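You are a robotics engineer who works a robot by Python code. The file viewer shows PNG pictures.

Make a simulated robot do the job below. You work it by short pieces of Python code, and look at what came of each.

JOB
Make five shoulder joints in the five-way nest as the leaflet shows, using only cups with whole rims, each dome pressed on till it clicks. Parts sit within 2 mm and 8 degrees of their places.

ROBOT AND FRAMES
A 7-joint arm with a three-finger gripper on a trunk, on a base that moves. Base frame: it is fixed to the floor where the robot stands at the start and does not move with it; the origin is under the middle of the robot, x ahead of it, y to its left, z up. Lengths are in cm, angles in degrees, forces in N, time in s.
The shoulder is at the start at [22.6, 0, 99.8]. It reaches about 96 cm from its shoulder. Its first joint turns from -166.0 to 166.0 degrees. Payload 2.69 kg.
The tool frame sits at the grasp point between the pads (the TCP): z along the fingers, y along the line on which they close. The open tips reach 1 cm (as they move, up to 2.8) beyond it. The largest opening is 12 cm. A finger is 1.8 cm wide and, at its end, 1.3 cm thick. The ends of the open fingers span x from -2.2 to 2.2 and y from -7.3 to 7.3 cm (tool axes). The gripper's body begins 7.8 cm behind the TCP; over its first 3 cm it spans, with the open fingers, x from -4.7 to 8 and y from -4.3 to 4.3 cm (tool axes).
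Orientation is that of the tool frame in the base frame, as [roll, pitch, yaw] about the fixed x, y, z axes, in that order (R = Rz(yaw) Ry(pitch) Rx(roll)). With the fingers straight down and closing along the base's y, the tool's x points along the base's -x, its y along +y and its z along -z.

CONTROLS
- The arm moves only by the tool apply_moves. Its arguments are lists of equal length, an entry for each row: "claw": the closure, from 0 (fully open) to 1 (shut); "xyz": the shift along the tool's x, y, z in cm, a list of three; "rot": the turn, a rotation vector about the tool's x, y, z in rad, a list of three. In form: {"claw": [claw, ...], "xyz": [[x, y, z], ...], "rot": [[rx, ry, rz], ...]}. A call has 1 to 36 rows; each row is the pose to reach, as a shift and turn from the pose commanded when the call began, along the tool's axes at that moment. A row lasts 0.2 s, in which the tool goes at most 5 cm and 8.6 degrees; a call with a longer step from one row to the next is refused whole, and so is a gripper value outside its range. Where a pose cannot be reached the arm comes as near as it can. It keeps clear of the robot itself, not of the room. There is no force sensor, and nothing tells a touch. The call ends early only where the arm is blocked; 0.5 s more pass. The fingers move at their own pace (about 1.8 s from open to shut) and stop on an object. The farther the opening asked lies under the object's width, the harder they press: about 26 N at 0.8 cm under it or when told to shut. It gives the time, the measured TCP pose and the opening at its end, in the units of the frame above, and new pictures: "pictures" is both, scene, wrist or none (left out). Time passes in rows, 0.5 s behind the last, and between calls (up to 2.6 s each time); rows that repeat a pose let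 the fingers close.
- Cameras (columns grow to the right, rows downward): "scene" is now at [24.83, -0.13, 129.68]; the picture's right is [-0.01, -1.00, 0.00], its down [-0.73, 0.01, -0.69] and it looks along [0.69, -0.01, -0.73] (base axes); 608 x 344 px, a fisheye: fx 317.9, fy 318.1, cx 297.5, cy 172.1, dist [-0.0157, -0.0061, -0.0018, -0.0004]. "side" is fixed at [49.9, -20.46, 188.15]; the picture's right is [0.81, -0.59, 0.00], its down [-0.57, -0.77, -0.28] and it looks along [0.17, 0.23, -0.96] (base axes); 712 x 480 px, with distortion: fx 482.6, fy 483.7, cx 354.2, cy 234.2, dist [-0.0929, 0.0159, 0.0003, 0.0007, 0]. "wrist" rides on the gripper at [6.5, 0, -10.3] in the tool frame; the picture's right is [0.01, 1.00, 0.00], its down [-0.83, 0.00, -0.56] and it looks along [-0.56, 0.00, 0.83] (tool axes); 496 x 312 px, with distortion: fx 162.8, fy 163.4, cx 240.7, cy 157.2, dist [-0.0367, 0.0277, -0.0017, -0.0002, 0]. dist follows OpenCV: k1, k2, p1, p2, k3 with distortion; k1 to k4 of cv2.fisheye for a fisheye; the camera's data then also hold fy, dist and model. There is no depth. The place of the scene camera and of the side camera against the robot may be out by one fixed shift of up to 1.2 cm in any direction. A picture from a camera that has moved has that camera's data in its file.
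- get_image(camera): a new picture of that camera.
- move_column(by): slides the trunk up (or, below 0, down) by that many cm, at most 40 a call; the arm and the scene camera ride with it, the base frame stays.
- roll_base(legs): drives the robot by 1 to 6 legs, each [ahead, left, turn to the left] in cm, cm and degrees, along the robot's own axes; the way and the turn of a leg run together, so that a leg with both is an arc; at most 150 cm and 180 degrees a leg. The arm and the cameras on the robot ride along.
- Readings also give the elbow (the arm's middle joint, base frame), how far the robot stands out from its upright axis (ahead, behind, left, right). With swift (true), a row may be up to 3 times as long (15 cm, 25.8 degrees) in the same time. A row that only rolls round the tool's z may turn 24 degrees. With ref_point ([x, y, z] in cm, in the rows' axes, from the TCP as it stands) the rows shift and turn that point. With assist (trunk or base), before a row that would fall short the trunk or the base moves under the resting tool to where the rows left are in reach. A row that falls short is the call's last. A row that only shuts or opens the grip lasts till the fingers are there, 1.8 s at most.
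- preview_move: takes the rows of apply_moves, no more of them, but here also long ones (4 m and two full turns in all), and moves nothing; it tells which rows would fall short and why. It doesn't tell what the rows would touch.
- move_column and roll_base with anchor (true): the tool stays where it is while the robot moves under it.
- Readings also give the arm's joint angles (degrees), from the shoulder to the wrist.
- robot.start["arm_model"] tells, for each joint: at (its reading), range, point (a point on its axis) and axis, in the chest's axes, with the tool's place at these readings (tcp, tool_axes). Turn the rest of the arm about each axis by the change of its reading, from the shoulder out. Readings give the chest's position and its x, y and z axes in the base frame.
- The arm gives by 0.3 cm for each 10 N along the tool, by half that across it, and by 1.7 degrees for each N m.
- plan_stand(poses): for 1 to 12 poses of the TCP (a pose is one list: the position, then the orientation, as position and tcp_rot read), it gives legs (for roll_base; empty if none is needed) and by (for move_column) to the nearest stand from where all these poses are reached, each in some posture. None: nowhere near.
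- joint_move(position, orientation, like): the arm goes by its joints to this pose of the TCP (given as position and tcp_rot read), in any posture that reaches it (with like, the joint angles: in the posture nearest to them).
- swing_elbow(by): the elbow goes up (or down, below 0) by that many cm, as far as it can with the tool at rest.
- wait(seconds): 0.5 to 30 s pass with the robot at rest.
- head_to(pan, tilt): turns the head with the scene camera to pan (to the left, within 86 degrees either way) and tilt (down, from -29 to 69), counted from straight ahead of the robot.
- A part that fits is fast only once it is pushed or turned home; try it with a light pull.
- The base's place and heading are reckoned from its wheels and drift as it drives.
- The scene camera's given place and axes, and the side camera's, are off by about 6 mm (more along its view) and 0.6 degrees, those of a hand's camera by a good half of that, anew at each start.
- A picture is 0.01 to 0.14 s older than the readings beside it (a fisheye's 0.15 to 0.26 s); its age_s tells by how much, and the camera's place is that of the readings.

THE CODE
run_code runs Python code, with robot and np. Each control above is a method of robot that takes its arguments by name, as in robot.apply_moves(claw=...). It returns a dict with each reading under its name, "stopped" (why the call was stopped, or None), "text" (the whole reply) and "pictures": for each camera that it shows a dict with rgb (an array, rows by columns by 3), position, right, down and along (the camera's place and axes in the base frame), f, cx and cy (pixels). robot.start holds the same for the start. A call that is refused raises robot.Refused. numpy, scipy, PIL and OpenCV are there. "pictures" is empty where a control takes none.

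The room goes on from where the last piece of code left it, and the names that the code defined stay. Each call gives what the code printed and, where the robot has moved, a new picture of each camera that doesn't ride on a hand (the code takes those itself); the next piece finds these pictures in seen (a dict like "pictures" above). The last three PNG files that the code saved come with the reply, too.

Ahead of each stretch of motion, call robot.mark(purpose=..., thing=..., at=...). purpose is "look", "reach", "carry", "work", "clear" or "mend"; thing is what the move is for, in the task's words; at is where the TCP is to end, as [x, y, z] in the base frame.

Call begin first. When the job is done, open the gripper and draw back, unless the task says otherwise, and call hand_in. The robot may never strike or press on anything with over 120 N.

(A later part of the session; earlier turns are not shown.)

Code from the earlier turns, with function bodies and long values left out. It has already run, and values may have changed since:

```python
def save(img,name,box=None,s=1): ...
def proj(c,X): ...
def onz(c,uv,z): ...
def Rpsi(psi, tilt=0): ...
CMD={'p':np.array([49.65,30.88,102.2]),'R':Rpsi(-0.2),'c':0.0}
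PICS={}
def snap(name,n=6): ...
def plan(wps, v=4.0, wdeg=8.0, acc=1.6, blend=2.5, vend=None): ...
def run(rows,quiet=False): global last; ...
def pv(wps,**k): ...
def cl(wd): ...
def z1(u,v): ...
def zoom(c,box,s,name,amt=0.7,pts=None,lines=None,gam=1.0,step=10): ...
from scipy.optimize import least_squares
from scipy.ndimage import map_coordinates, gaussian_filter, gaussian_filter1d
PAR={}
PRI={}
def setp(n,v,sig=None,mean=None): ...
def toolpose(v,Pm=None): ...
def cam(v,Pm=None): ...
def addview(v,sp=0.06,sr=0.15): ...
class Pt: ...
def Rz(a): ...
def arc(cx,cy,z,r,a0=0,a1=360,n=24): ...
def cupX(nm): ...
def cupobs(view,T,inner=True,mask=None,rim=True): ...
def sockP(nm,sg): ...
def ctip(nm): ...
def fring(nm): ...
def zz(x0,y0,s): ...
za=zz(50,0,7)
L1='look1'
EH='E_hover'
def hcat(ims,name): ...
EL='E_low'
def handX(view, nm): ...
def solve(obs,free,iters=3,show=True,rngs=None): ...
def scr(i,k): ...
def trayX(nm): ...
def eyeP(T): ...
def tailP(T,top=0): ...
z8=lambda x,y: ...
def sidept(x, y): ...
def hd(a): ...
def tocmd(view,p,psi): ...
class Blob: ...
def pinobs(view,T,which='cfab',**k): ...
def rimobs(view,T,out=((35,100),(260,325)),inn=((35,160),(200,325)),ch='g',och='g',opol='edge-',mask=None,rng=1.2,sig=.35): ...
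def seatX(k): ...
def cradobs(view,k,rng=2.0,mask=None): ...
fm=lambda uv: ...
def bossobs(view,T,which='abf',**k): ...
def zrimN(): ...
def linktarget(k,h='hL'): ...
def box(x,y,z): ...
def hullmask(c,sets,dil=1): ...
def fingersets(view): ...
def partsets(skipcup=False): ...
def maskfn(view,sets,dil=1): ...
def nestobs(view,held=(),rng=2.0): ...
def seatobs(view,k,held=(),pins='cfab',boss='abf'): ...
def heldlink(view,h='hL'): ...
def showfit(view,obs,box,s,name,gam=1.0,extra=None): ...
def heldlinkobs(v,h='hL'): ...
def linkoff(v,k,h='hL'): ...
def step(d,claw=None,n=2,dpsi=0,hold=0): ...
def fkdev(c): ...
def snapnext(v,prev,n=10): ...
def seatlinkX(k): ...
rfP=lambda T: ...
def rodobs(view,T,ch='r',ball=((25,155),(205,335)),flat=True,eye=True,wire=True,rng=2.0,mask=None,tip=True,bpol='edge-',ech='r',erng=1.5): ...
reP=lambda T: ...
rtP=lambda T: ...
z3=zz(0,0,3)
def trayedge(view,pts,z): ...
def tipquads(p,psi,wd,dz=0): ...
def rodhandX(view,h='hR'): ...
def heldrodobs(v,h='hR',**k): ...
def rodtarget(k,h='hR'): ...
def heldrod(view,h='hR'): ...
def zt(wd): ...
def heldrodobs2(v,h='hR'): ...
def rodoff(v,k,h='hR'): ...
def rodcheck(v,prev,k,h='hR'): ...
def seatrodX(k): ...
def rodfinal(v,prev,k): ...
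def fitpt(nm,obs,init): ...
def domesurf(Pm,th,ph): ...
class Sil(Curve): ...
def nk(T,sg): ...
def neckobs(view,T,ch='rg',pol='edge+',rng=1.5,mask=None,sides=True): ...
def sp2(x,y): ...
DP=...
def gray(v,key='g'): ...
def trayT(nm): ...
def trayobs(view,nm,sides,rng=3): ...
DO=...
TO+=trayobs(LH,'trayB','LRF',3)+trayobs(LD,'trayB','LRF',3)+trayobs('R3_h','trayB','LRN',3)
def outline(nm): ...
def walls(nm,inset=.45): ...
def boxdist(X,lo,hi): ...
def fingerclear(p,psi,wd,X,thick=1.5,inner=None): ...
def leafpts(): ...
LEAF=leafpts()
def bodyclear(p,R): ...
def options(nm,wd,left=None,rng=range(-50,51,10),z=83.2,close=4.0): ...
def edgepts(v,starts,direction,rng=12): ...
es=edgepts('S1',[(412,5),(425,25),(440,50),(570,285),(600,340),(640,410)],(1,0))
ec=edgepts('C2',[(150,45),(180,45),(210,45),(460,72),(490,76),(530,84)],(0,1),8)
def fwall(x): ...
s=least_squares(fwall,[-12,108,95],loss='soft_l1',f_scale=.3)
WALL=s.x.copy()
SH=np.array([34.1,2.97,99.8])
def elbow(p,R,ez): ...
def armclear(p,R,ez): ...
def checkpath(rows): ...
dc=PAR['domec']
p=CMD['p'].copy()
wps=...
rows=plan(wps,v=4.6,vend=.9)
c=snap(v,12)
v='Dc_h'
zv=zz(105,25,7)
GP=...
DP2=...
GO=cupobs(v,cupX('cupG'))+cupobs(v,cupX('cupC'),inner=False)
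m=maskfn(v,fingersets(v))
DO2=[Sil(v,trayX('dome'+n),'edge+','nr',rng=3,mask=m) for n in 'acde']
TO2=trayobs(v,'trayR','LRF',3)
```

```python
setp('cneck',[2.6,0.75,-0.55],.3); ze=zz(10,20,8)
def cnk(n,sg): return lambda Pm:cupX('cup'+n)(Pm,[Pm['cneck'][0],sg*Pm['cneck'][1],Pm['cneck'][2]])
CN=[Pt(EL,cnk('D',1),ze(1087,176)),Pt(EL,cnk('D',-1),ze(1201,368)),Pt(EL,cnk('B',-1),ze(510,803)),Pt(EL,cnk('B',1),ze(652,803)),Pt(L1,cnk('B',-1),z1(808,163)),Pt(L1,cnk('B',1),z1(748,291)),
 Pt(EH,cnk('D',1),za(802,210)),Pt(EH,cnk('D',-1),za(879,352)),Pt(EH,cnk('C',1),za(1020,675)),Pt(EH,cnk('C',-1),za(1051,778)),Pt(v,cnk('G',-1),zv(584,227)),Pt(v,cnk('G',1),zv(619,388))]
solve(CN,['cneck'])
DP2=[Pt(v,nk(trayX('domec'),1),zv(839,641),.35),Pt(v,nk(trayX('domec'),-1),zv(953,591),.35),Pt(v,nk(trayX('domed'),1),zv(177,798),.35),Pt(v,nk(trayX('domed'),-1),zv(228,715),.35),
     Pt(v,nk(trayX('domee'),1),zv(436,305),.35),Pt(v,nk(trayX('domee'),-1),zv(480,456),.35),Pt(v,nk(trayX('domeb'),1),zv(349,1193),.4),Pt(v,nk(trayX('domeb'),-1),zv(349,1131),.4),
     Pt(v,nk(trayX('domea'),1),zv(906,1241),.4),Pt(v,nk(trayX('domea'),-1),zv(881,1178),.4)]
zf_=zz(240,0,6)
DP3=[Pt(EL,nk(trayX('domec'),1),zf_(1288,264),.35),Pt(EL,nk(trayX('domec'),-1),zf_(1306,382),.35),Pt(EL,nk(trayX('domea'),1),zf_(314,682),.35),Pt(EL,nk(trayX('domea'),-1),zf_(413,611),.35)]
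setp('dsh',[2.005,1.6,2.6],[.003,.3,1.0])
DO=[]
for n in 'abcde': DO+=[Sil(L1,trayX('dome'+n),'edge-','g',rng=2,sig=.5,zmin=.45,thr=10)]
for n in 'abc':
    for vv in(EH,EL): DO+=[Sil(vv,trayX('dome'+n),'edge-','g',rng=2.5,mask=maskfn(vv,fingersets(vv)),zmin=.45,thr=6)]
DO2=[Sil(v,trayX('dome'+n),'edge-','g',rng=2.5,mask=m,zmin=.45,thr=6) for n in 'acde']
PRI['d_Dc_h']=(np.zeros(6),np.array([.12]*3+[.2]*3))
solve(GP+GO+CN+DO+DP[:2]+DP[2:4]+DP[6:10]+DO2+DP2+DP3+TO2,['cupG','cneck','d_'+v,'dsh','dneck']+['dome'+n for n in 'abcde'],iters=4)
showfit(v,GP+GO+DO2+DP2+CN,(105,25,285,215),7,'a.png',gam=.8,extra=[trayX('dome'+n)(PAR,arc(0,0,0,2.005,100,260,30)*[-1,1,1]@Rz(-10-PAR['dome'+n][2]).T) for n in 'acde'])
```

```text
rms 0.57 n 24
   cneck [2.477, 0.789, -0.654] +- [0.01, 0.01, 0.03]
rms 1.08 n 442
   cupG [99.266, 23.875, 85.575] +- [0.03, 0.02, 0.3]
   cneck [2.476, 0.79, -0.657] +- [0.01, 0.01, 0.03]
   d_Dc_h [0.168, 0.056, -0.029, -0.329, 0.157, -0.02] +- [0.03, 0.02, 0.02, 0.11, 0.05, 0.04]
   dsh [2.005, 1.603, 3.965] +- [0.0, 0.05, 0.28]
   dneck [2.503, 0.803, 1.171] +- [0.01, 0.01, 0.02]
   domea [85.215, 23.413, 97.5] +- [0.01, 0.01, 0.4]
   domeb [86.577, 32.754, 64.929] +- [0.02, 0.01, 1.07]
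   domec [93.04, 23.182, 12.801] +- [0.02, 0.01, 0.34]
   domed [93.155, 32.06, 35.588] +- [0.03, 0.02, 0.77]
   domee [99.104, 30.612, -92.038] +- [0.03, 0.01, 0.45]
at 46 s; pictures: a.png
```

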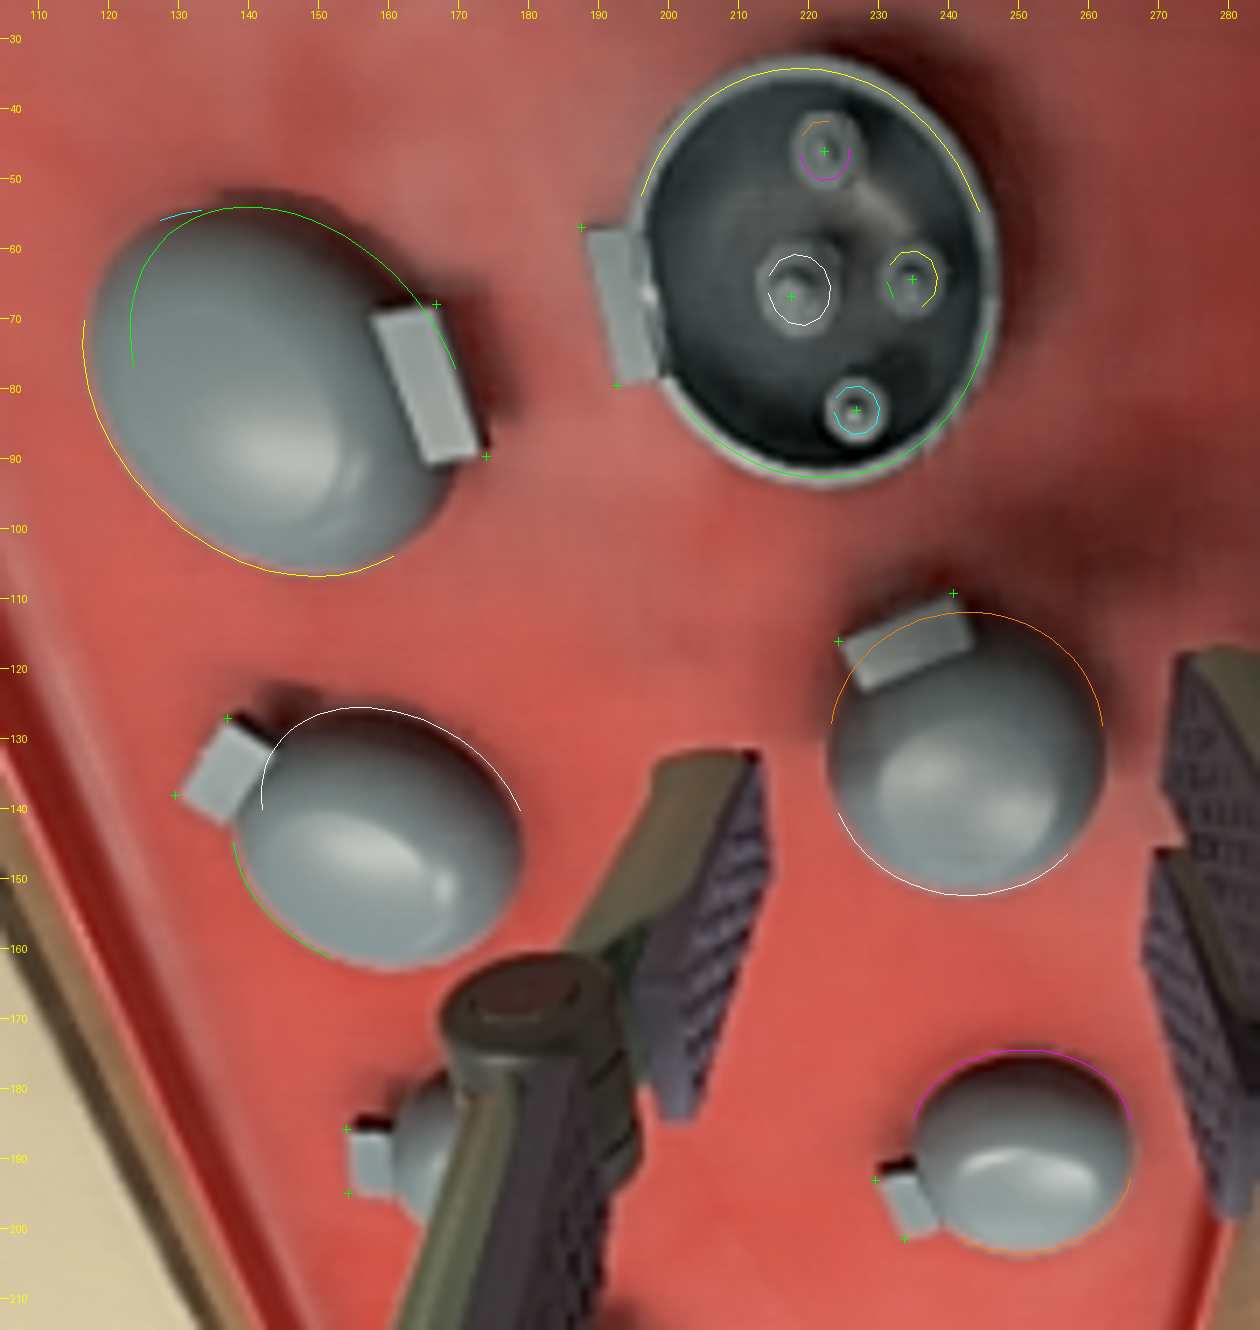

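```python
dc=PAR['domec']; pg,Rg=tocmd('Dc_h',np.r_[dc[:2],80.32+.15+2.8],-190); print(pg)
run(plan([(pg+[0,0,1.4],Rg,cl(4.8)),(pg,Rg,cl(4.8))],v=1.5,acc=0.6,blend=.5))
v='Dc_d'; snapnext(v,'Dc_h'); print(PAR['d_'+v])
m=maskfn(v,fingersets(v))
GO2=cupobs(v,cupX('cupG'))+[Sil(v,trayX('dome'+n),'edge-','g',rng=2.5,mask=m,zmin=.45,thr=6) for n in 'acde']
solve(GO2,['d_'+v]); print('dome in hand axes',(Rz(-190).T@(np.r_[dc[:2],80.32]-toolpose(v)[0])))
showfit(v,GO2,(105,25,300,215),6,'a.png',gam=.8,extra=[trayX('domec')(PAR,arc(0,0,0.1,2.005))])
```

```text
[92.87 23.13 83.3 ]
t 47.1 n 4 cmd [92.87 23.13 83.3 ] err [-0.07 -0.05 -0.12] rerr [-0.12 -0.08 -0.12] w 4.84 
  q [16.8, 101.4, -94.8, 71.8, -77.9, 89.1, 64.3] elbow [68.68, -4.0, 106.64] chest [24.07, 2.97, 99.75]
[ 0.15 -0.04 -0.09 -0.5   0.05 -0.14]
rms 1.44 n 133
   d_Dc_d [0.112, 0.039, -0.066, -0.475, -0.099, 0.012] +- [0.0, 0.01, 0.01, 0.07, 0.06, 0.05]
dome in hand axes [-0.05 -0.03 -2.91]
at 47 s; pictures: scene, side, a.png
```

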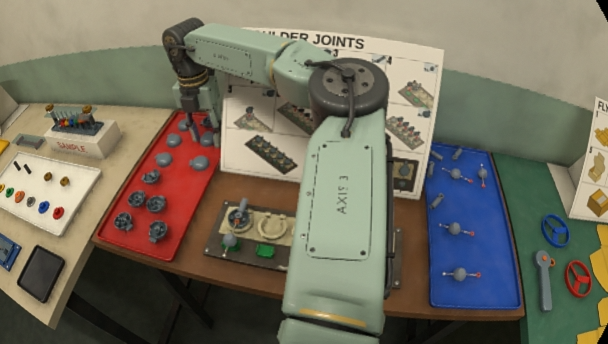

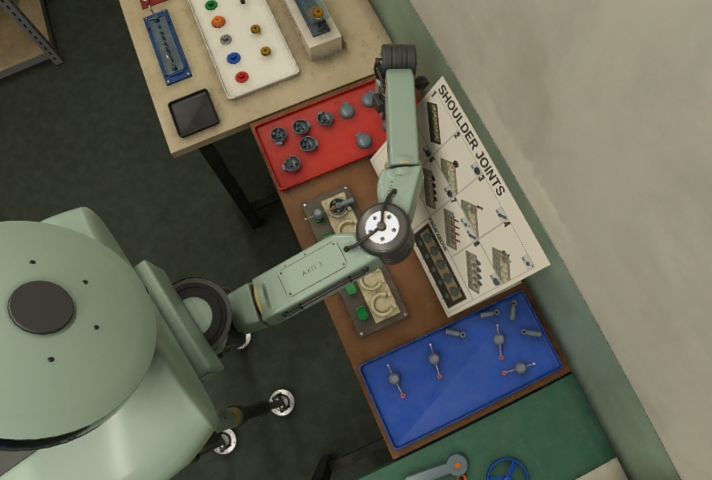

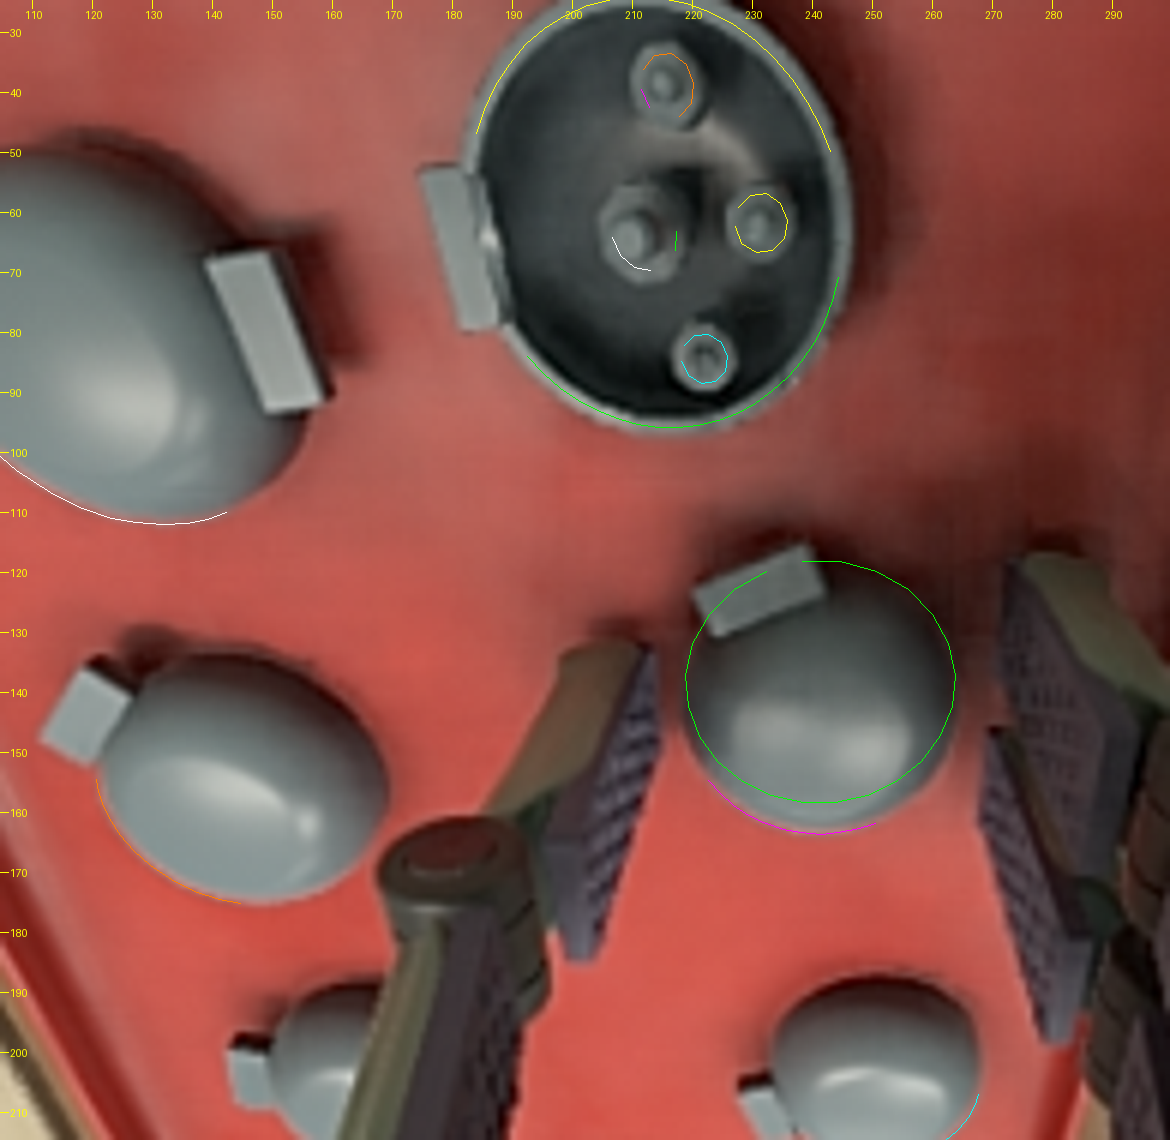

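```python
run([(pg,Rg,cl(3.2))])
v='Dc_g'; snapnext(v,'Dc_d')
hcat([zoom(PICS[vv],(195,100,290,190),8,None,gam=.6) for vv in('Dc_d','Dc_g')],'a.png')
```

```text
t 48.3 n 1 cmd [92.87 23.13 83.3 ] err [-0.07 -0.04 -0.12] rerr [-0.12 -0.08 -0.12] w 3.85 
  q [16.7, 101.4, -94.8, 71.8, -77.9, 89.1, 64.3] elbow [68.68, -4.0, 106.64] chest [24.07, 2.97, 99.75]
at 48 s; pictures: scene, side, a.png
```

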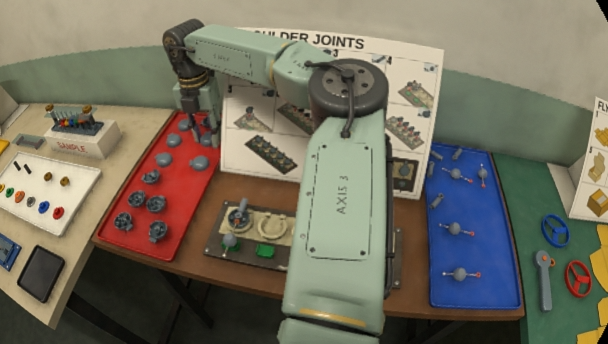

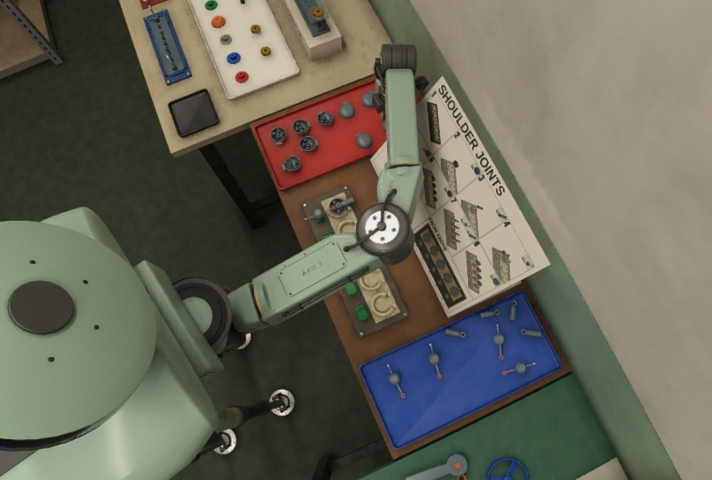

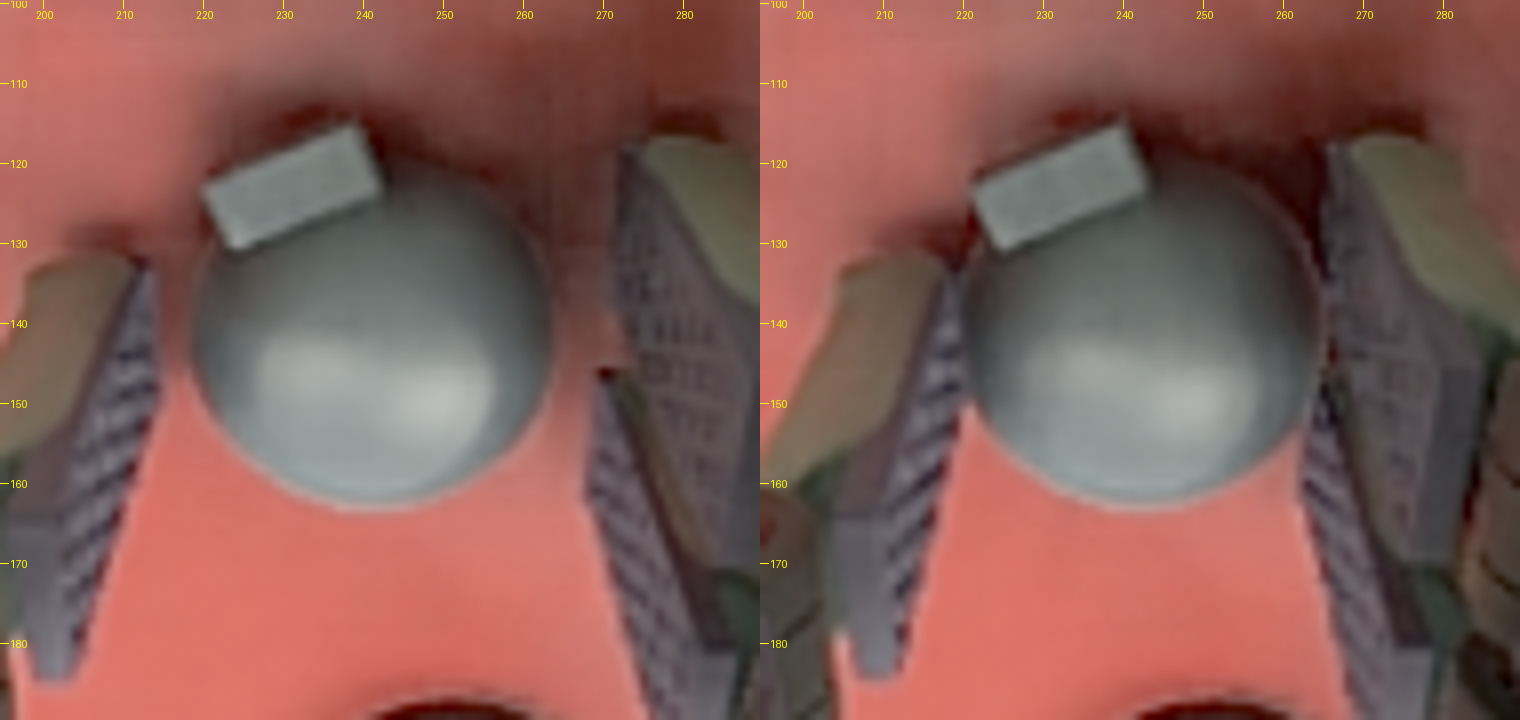

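```python
def domehandX(view,h='hD'):
    T=handX(view,h); return lambda Pm,X:T(Pm,np.atleast_2d(X)-[0,0,0.1])   # dome model sits 0.1 under its real rim
zg=zz(195,100,8)
setp('hD',[0,0,-2.91,0,0,202.8],[.3,.1,.04,1.5,1.5,6])
T=domehandX('Dc_g'); OD=[Pt('Dc_g',nk(T,1),zg(970-760,185),.3),Pt('Dc_g',nk(T,-1),zg(1124-760,118),.3),Sil('Dc_g',T,'edge-','g',rng=2.5,zmin=.45,thr=6,mask=maskfn('Dc_g',fingersets('Dc_g'),0))]
solve(OD,['hD'])
def dometarget(k,h='hD'):
    cen=seatX(k)(PAR,[0,0,0])[0]; hh=PAR[h]; psi=PAR['nest'][2]+PAR['seat%d'%k][5]-hh[5]
    return cen-Rz(psi)@hh[:3],psi
q,psi=dometarget(0); print(q,psi)
robot.mark(purpose='carry',thing='dome onto cup 1',at=[float(q[0]),float(q[1]),float(q[2])])
cg=CMD['c']; p=CMD['p'].copy()
wps=[([p[0],p[1]+.1,86.5],CMD['R'],cg),([88,25.5,88.3],Rpsi(-192),cg),([79,22.5,88.8],Rpsi(-200),cg),([q[0],q[1],88.8],Rpsi(psi),cg),([q[0],q[1]+.05,q[2]+1.0],Rpsi(psi),cg)]
rows=plan(wps,v=4.3,vend=.9); assert checkpath(rows)>1; pv(wps,v=4.3,vend=.9); run(rows)
v='M1_a'; c=snap(v,12); addview(v,.15,.4); save(c['rgb'],'a.png',None,3); zoom(c,(180,60,310,200),9,'b.png',gam=.8)
```

```text
rms 2.25 n 17
   hD [-0.056, 0.025, -2.886, 0.95, 0.73, 202.672] +- [0.03, 0.02, 0.04, 1.19, 0.71, 0.62]
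[69.47 12.87 85.82] -215.3116300726788
clear body/arm [1.3 4.1]
12 every row is in reach
t 51.0 n 12 cmd [69.47 12.92 86.82] err [-0.05  0.09 -0.03] rerr [-0.17 -0.25  0.31] w 3.85 
  q [50.7, 106.6, -79.9, 127.7, -71.0, 87.7, 113.0] elbow [58.49, -21.37, 110.5] chest [24.07, 2.97, 99.83]
at 51 s; pictures: scene, side, a.png, b.png
```

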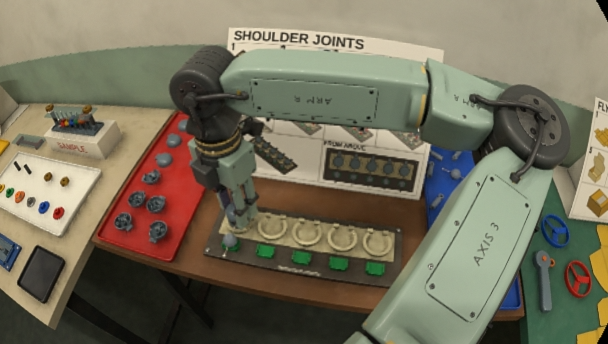

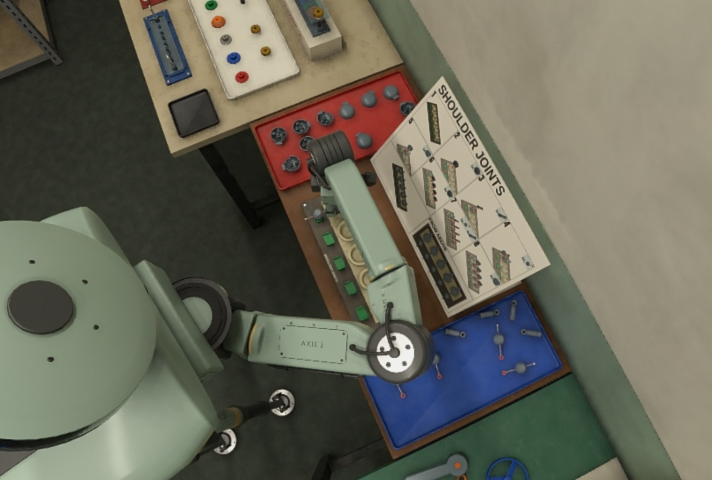

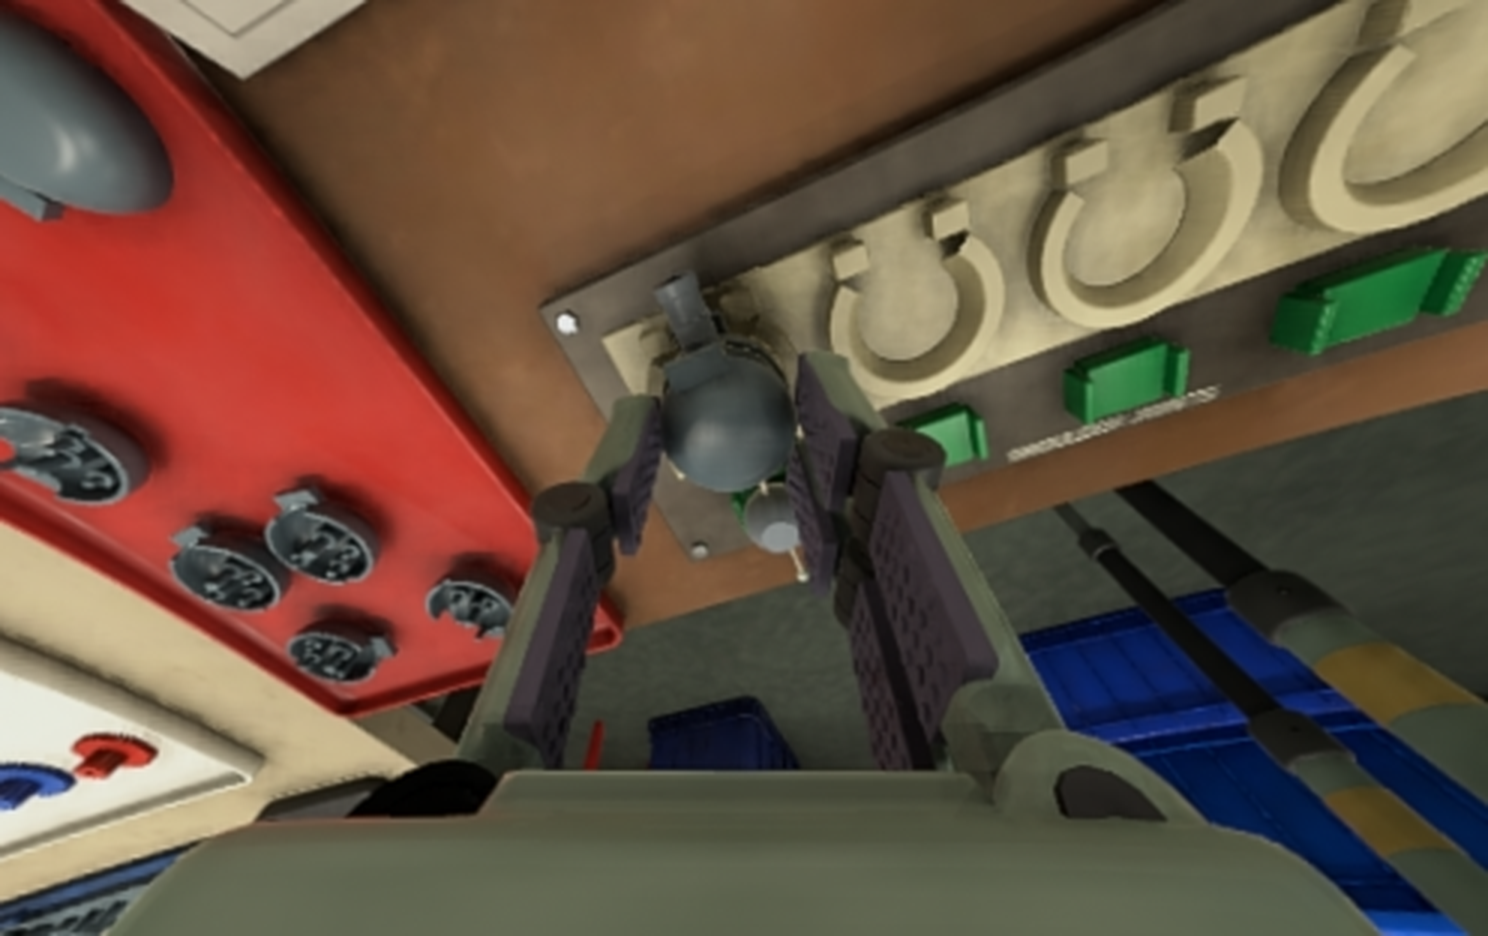

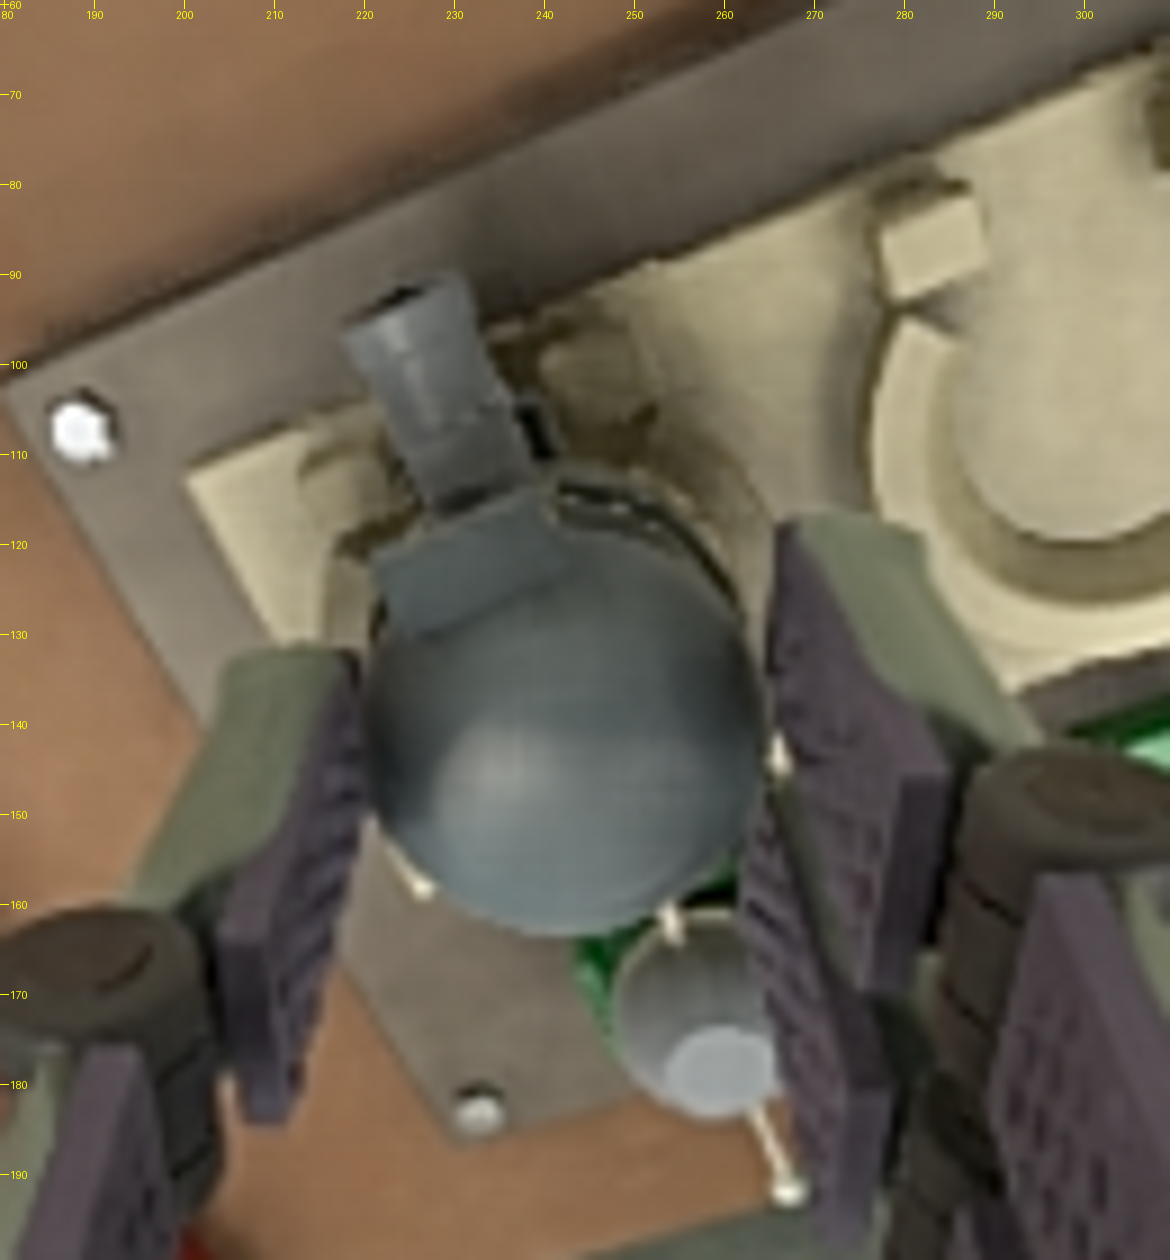

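```python
def helddome(view,h='hD'): return [handX(view,h)(PAR,np.r_[arc(0,0,0,2.05),arc(0,0,.9,1.9),arc(0,0,1.5,1.3),box([2.6],[-.85,.85],[.5,1.1])])]
def screwobs(v):
    m=maskfn(v,fingersets(v)+partsets(),2); c=cam(v); O=[]
    for i in(0,1):
        for k in(0,4):
            X=scr(i,k)(PAR)[0]
            if np.linalg.norm(X[:2]-c['position'][:2])<16 and m(proj(c,X))[0]: O.append(Blob(v,scr(i,k),'y',rng=3,sm=2.6,sig=.6,thr=1))
    return O
def domecheck(v,k,prev=None,h='hD',rng=2.5,fit=True,name='a.png'):
    if prev: snapnext(v,prev); rng=1.8
    ON=nestobs(v,helddome(v,h),rng=rng)+screwobs(v); solve(ON,['d_'+v],show=False)
    ON=nestobs(v,helddome(v,h),rng=1.5)+screwobs(v); solve(ON,['d_'+v])
    T=handX(v,h); d=seatX(k)(PAR,[0,0,0])[0]-T(PAR,[0,0,0])[0]; ax=np.diff(T(PAR,[[0,0,0],[1,0,0]]),axis=0)[0]
    dyaw=(PAR['nest'][2]+PAR['seat%d'%k][5]-np.degrees(np.arctan2(ax[1],ax[0]))+180)%360-180
    print('cup - dome (base)',np.round(d,3),'dyaw',round(dyaw,2))
    Td=domehandX(v,h); ex=[T(PAR,arc(0,0,0,2.005,-80,80,30)@Rz(180-PAR[h][5]).T),seatX(k)(PAR,arc(0,0,0,2.005,-80,80,30)@Rz(180-PAR[h][5]).T),Td(PAR,np.array([[1.85,.8,1.17],[2.5,.8,1.17],[2.5,-.8,1.17],[1.85,-.8,1.17]]))]
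    hcat([showfit(v,[],(205,85,280,175),10,None,gam=.6,extra=ex),zoom(PICS[v],(205,85,280,175),10,None,gam=.6)],name); return d,dyaw,ON
d,dy,ON=domecheck('M1_a',0)
showfit('M1_a',ON,(160,0,496,200),4,'b.png')
```

```text
rms 0.61 n 141
   d_M1_a [-0.083, -0.015, -0.006, -0.154, 0.196, 0.24] +- [0.02, 0.01, 0.02, 0.12, 0.14, 0.06]
cup - dome (base) [ 0.09 -0.03 -0.99] dyaw -0.24
at 51 s; pictures: a.png, b.png
```

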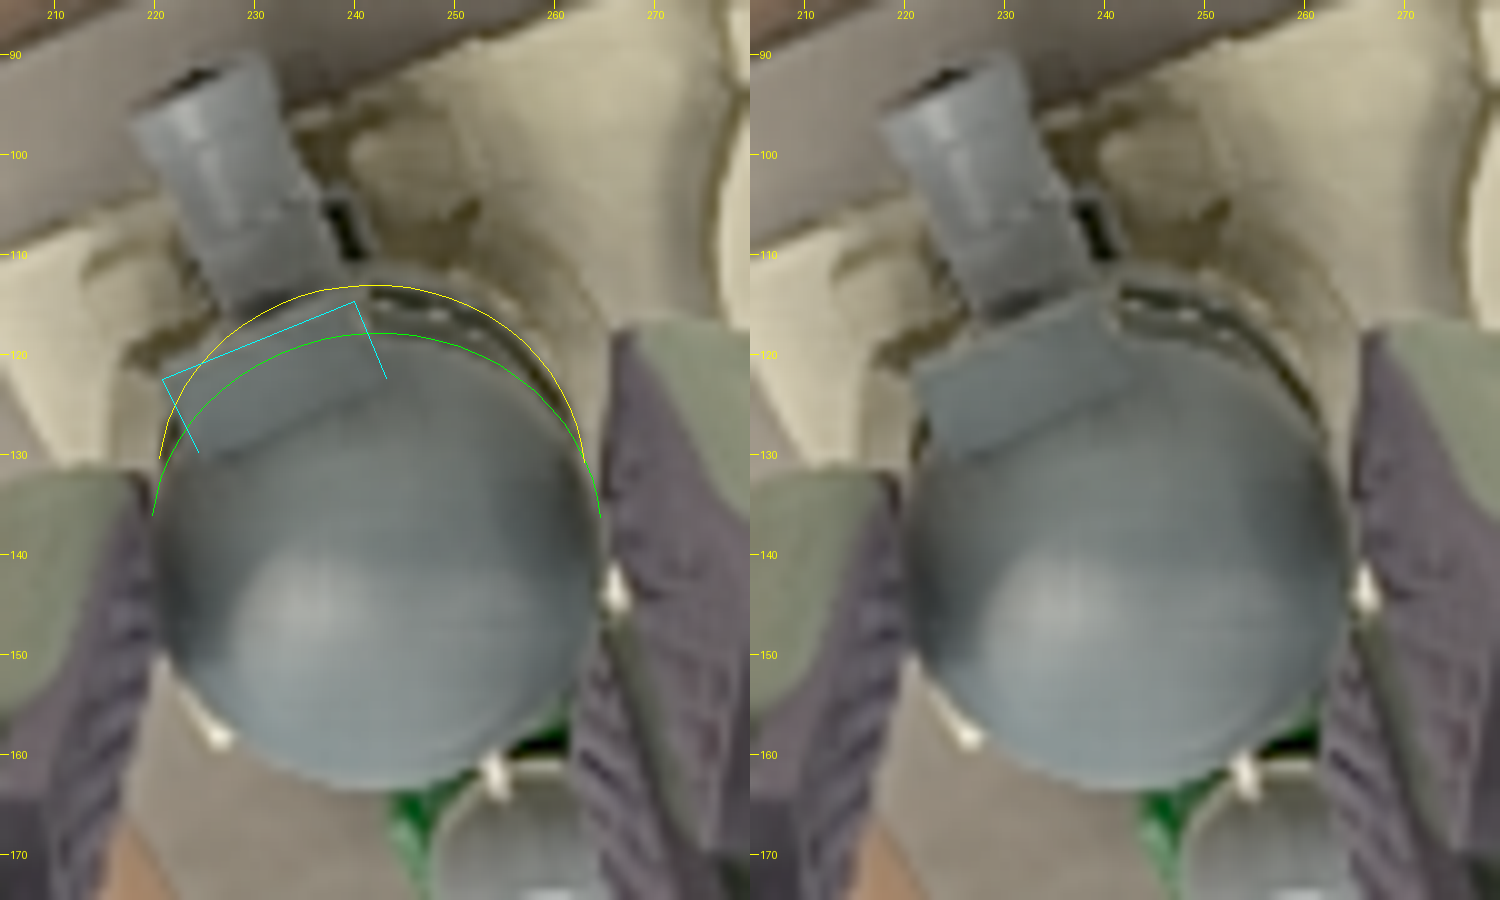

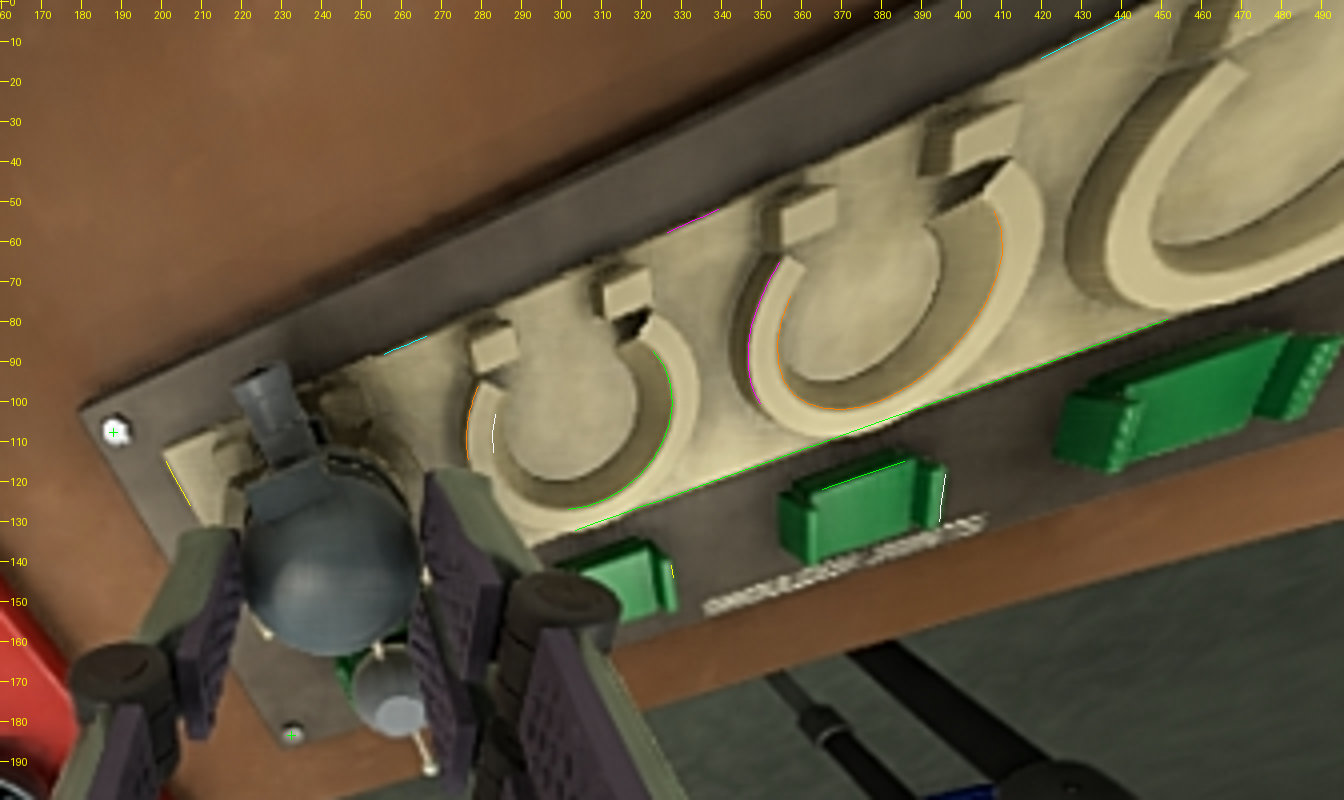

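```python
PAR['hD'][0]=-0.015
step([0.115,-0.03,-0.55])
d,dy,ON=domecheck('M1_b',0,'M1_a')
```

```text
t 51.7 n 2 cmd [69.58 12.89 86.27] err [-0.09  0.02  0.09] rerr [-0.17 -0.25  0.31] w 3.85 
  q [50.6, 106.2, -80.8, 127.6, -71.8, 87.3, 112.8] elbow [58.51, -21.36, 110.4] chest [24.07, 2.97, 99.83]
rms 0.66 n 136
   d_M1_b [0.03, -0.071, -0.043, -0.098, 0.209, 0.24] +- [0.01, 0.01, 0.02, 0.08, 0.09, 0.05]
cup - dome (base) [-0.1   0.03 -0.41] dyaw -0.24
at 52 s; pictures: scene, side, a.png
```

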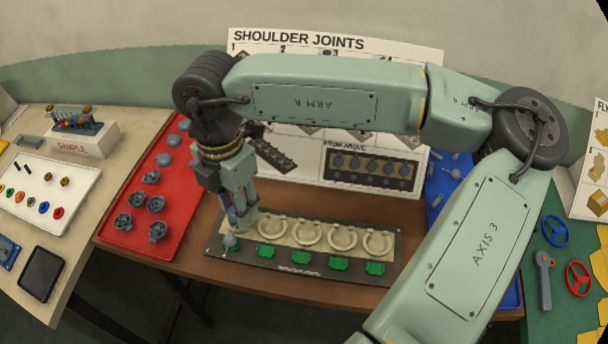

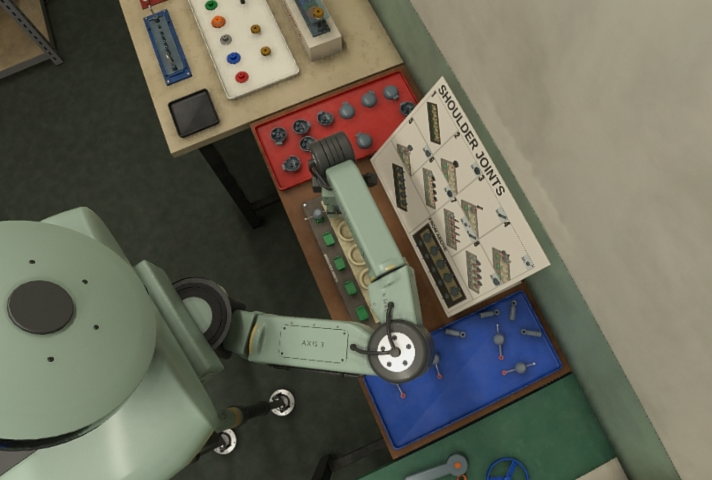

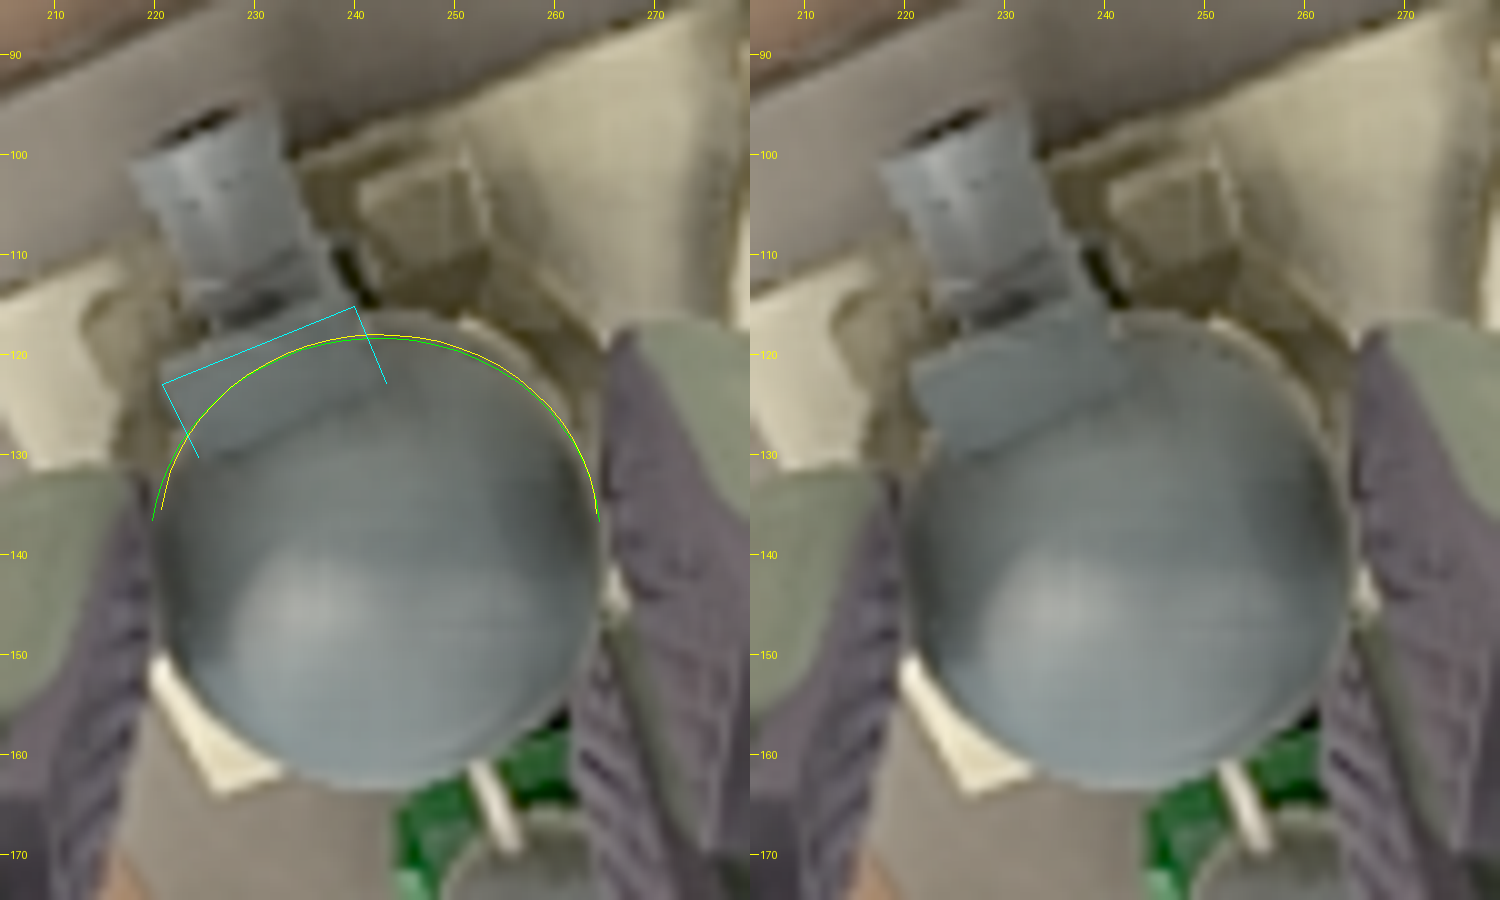

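```python
p=CMD['p'].copy();R=CMD['R'];cg=CMD['c']; dd=np.array([-0.09,0.03,0])
run([(p+dd+[0,0,-.05],R,cg),(p+dd+[0,0,-.15],R,cg),(p+dd+[0,0,-.25],R,cg)])
d,dy,ON=domecheck('M1_c',0,'M1_b')
```

```text
t 52.5 n 3 cmd [69.49 12.92 86.02] err [ 0.01 -0.    0.11] rerr [-0.17 -0.25  0.31] w 3.85 
  q [50.5, 106.2, -81.1, 127.9, -72.1, 87.0, 113.1] elbow [58.44, -21.41, 110.42] chest [24.07, 2.97, 99.83]
rms 0.72 n 138
   d_M1_c [-0.002, -0.02, -0.005, -0.092, 0.12, 0.253] +- [0.01, 0.01, 0.02, 0.07, 0.09, 0.05]
cup - dome (base) [ 0.02 -0.05 -0.2 ] dyaw -0.26
at 53 s; pictures: scene, side, a.png
```

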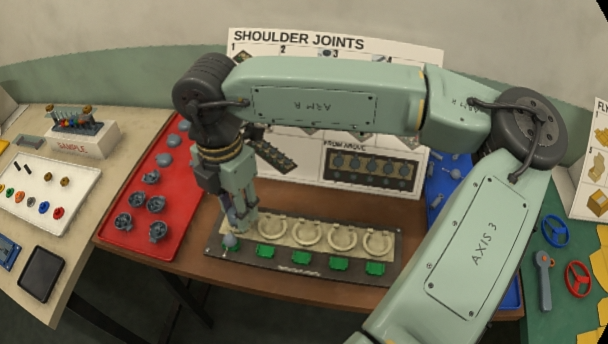

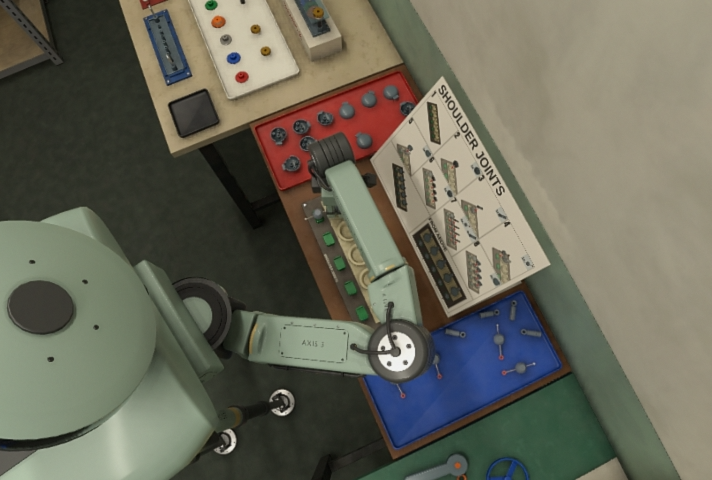

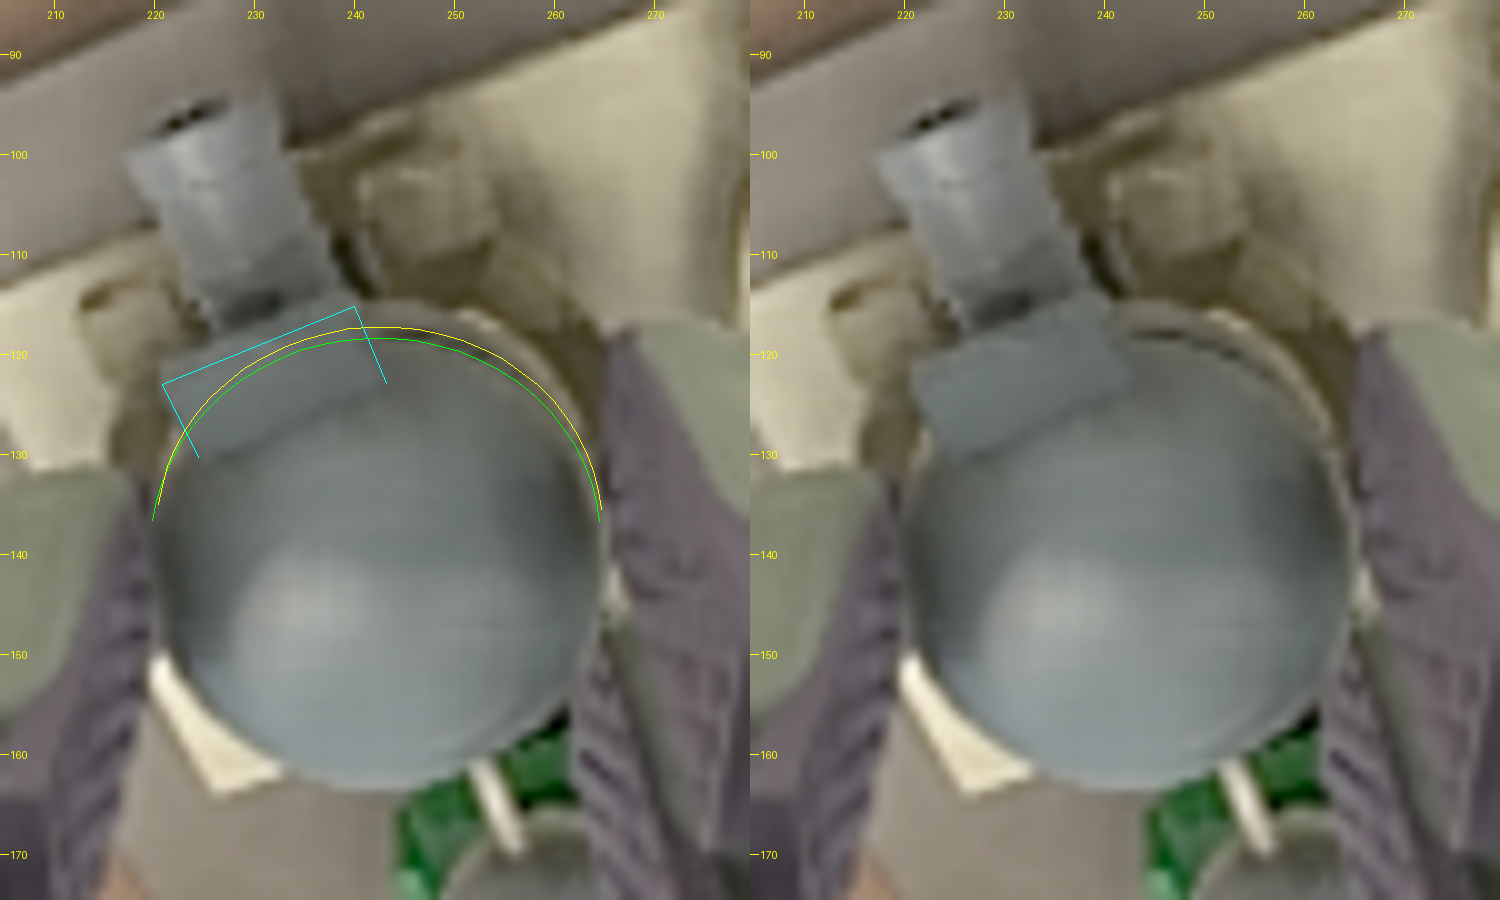

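```python
robot.mark(purpose='work',thing='press dome 1 on till it clicks',at=[69.49,12.9,85.8])
step([0,-0.02,-0.5],n=3,hold=1)
d,dy,ON=domecheck('M1_d',0,'M1_c')
```

```text
t 53.4 n 4 cmd [69.49 12.9  85.52] err [-0.11  0.12  0.38] rerr [-0.07 -0.44  0.01] w 3.85 
  q [50.5, 106.1, -81.4, 128.2, -72.5, 86.7, 113.4] elbow [58.44, -21.41, 110.42] chest [24.03, 2.95, 99.85]
rms 0.7 n 137
   d_M1_d [-0.049, -0.008, 0.277, -0.051, -0.048, 0.216] +- [0.01, 0.01, 0.02, 0.07, 0.08, 0.05]
cup - dome (base) [ 0.06 -0.04  0.02] dyaw -0.22
at 53 s; pictures: scene, side, a.png
```

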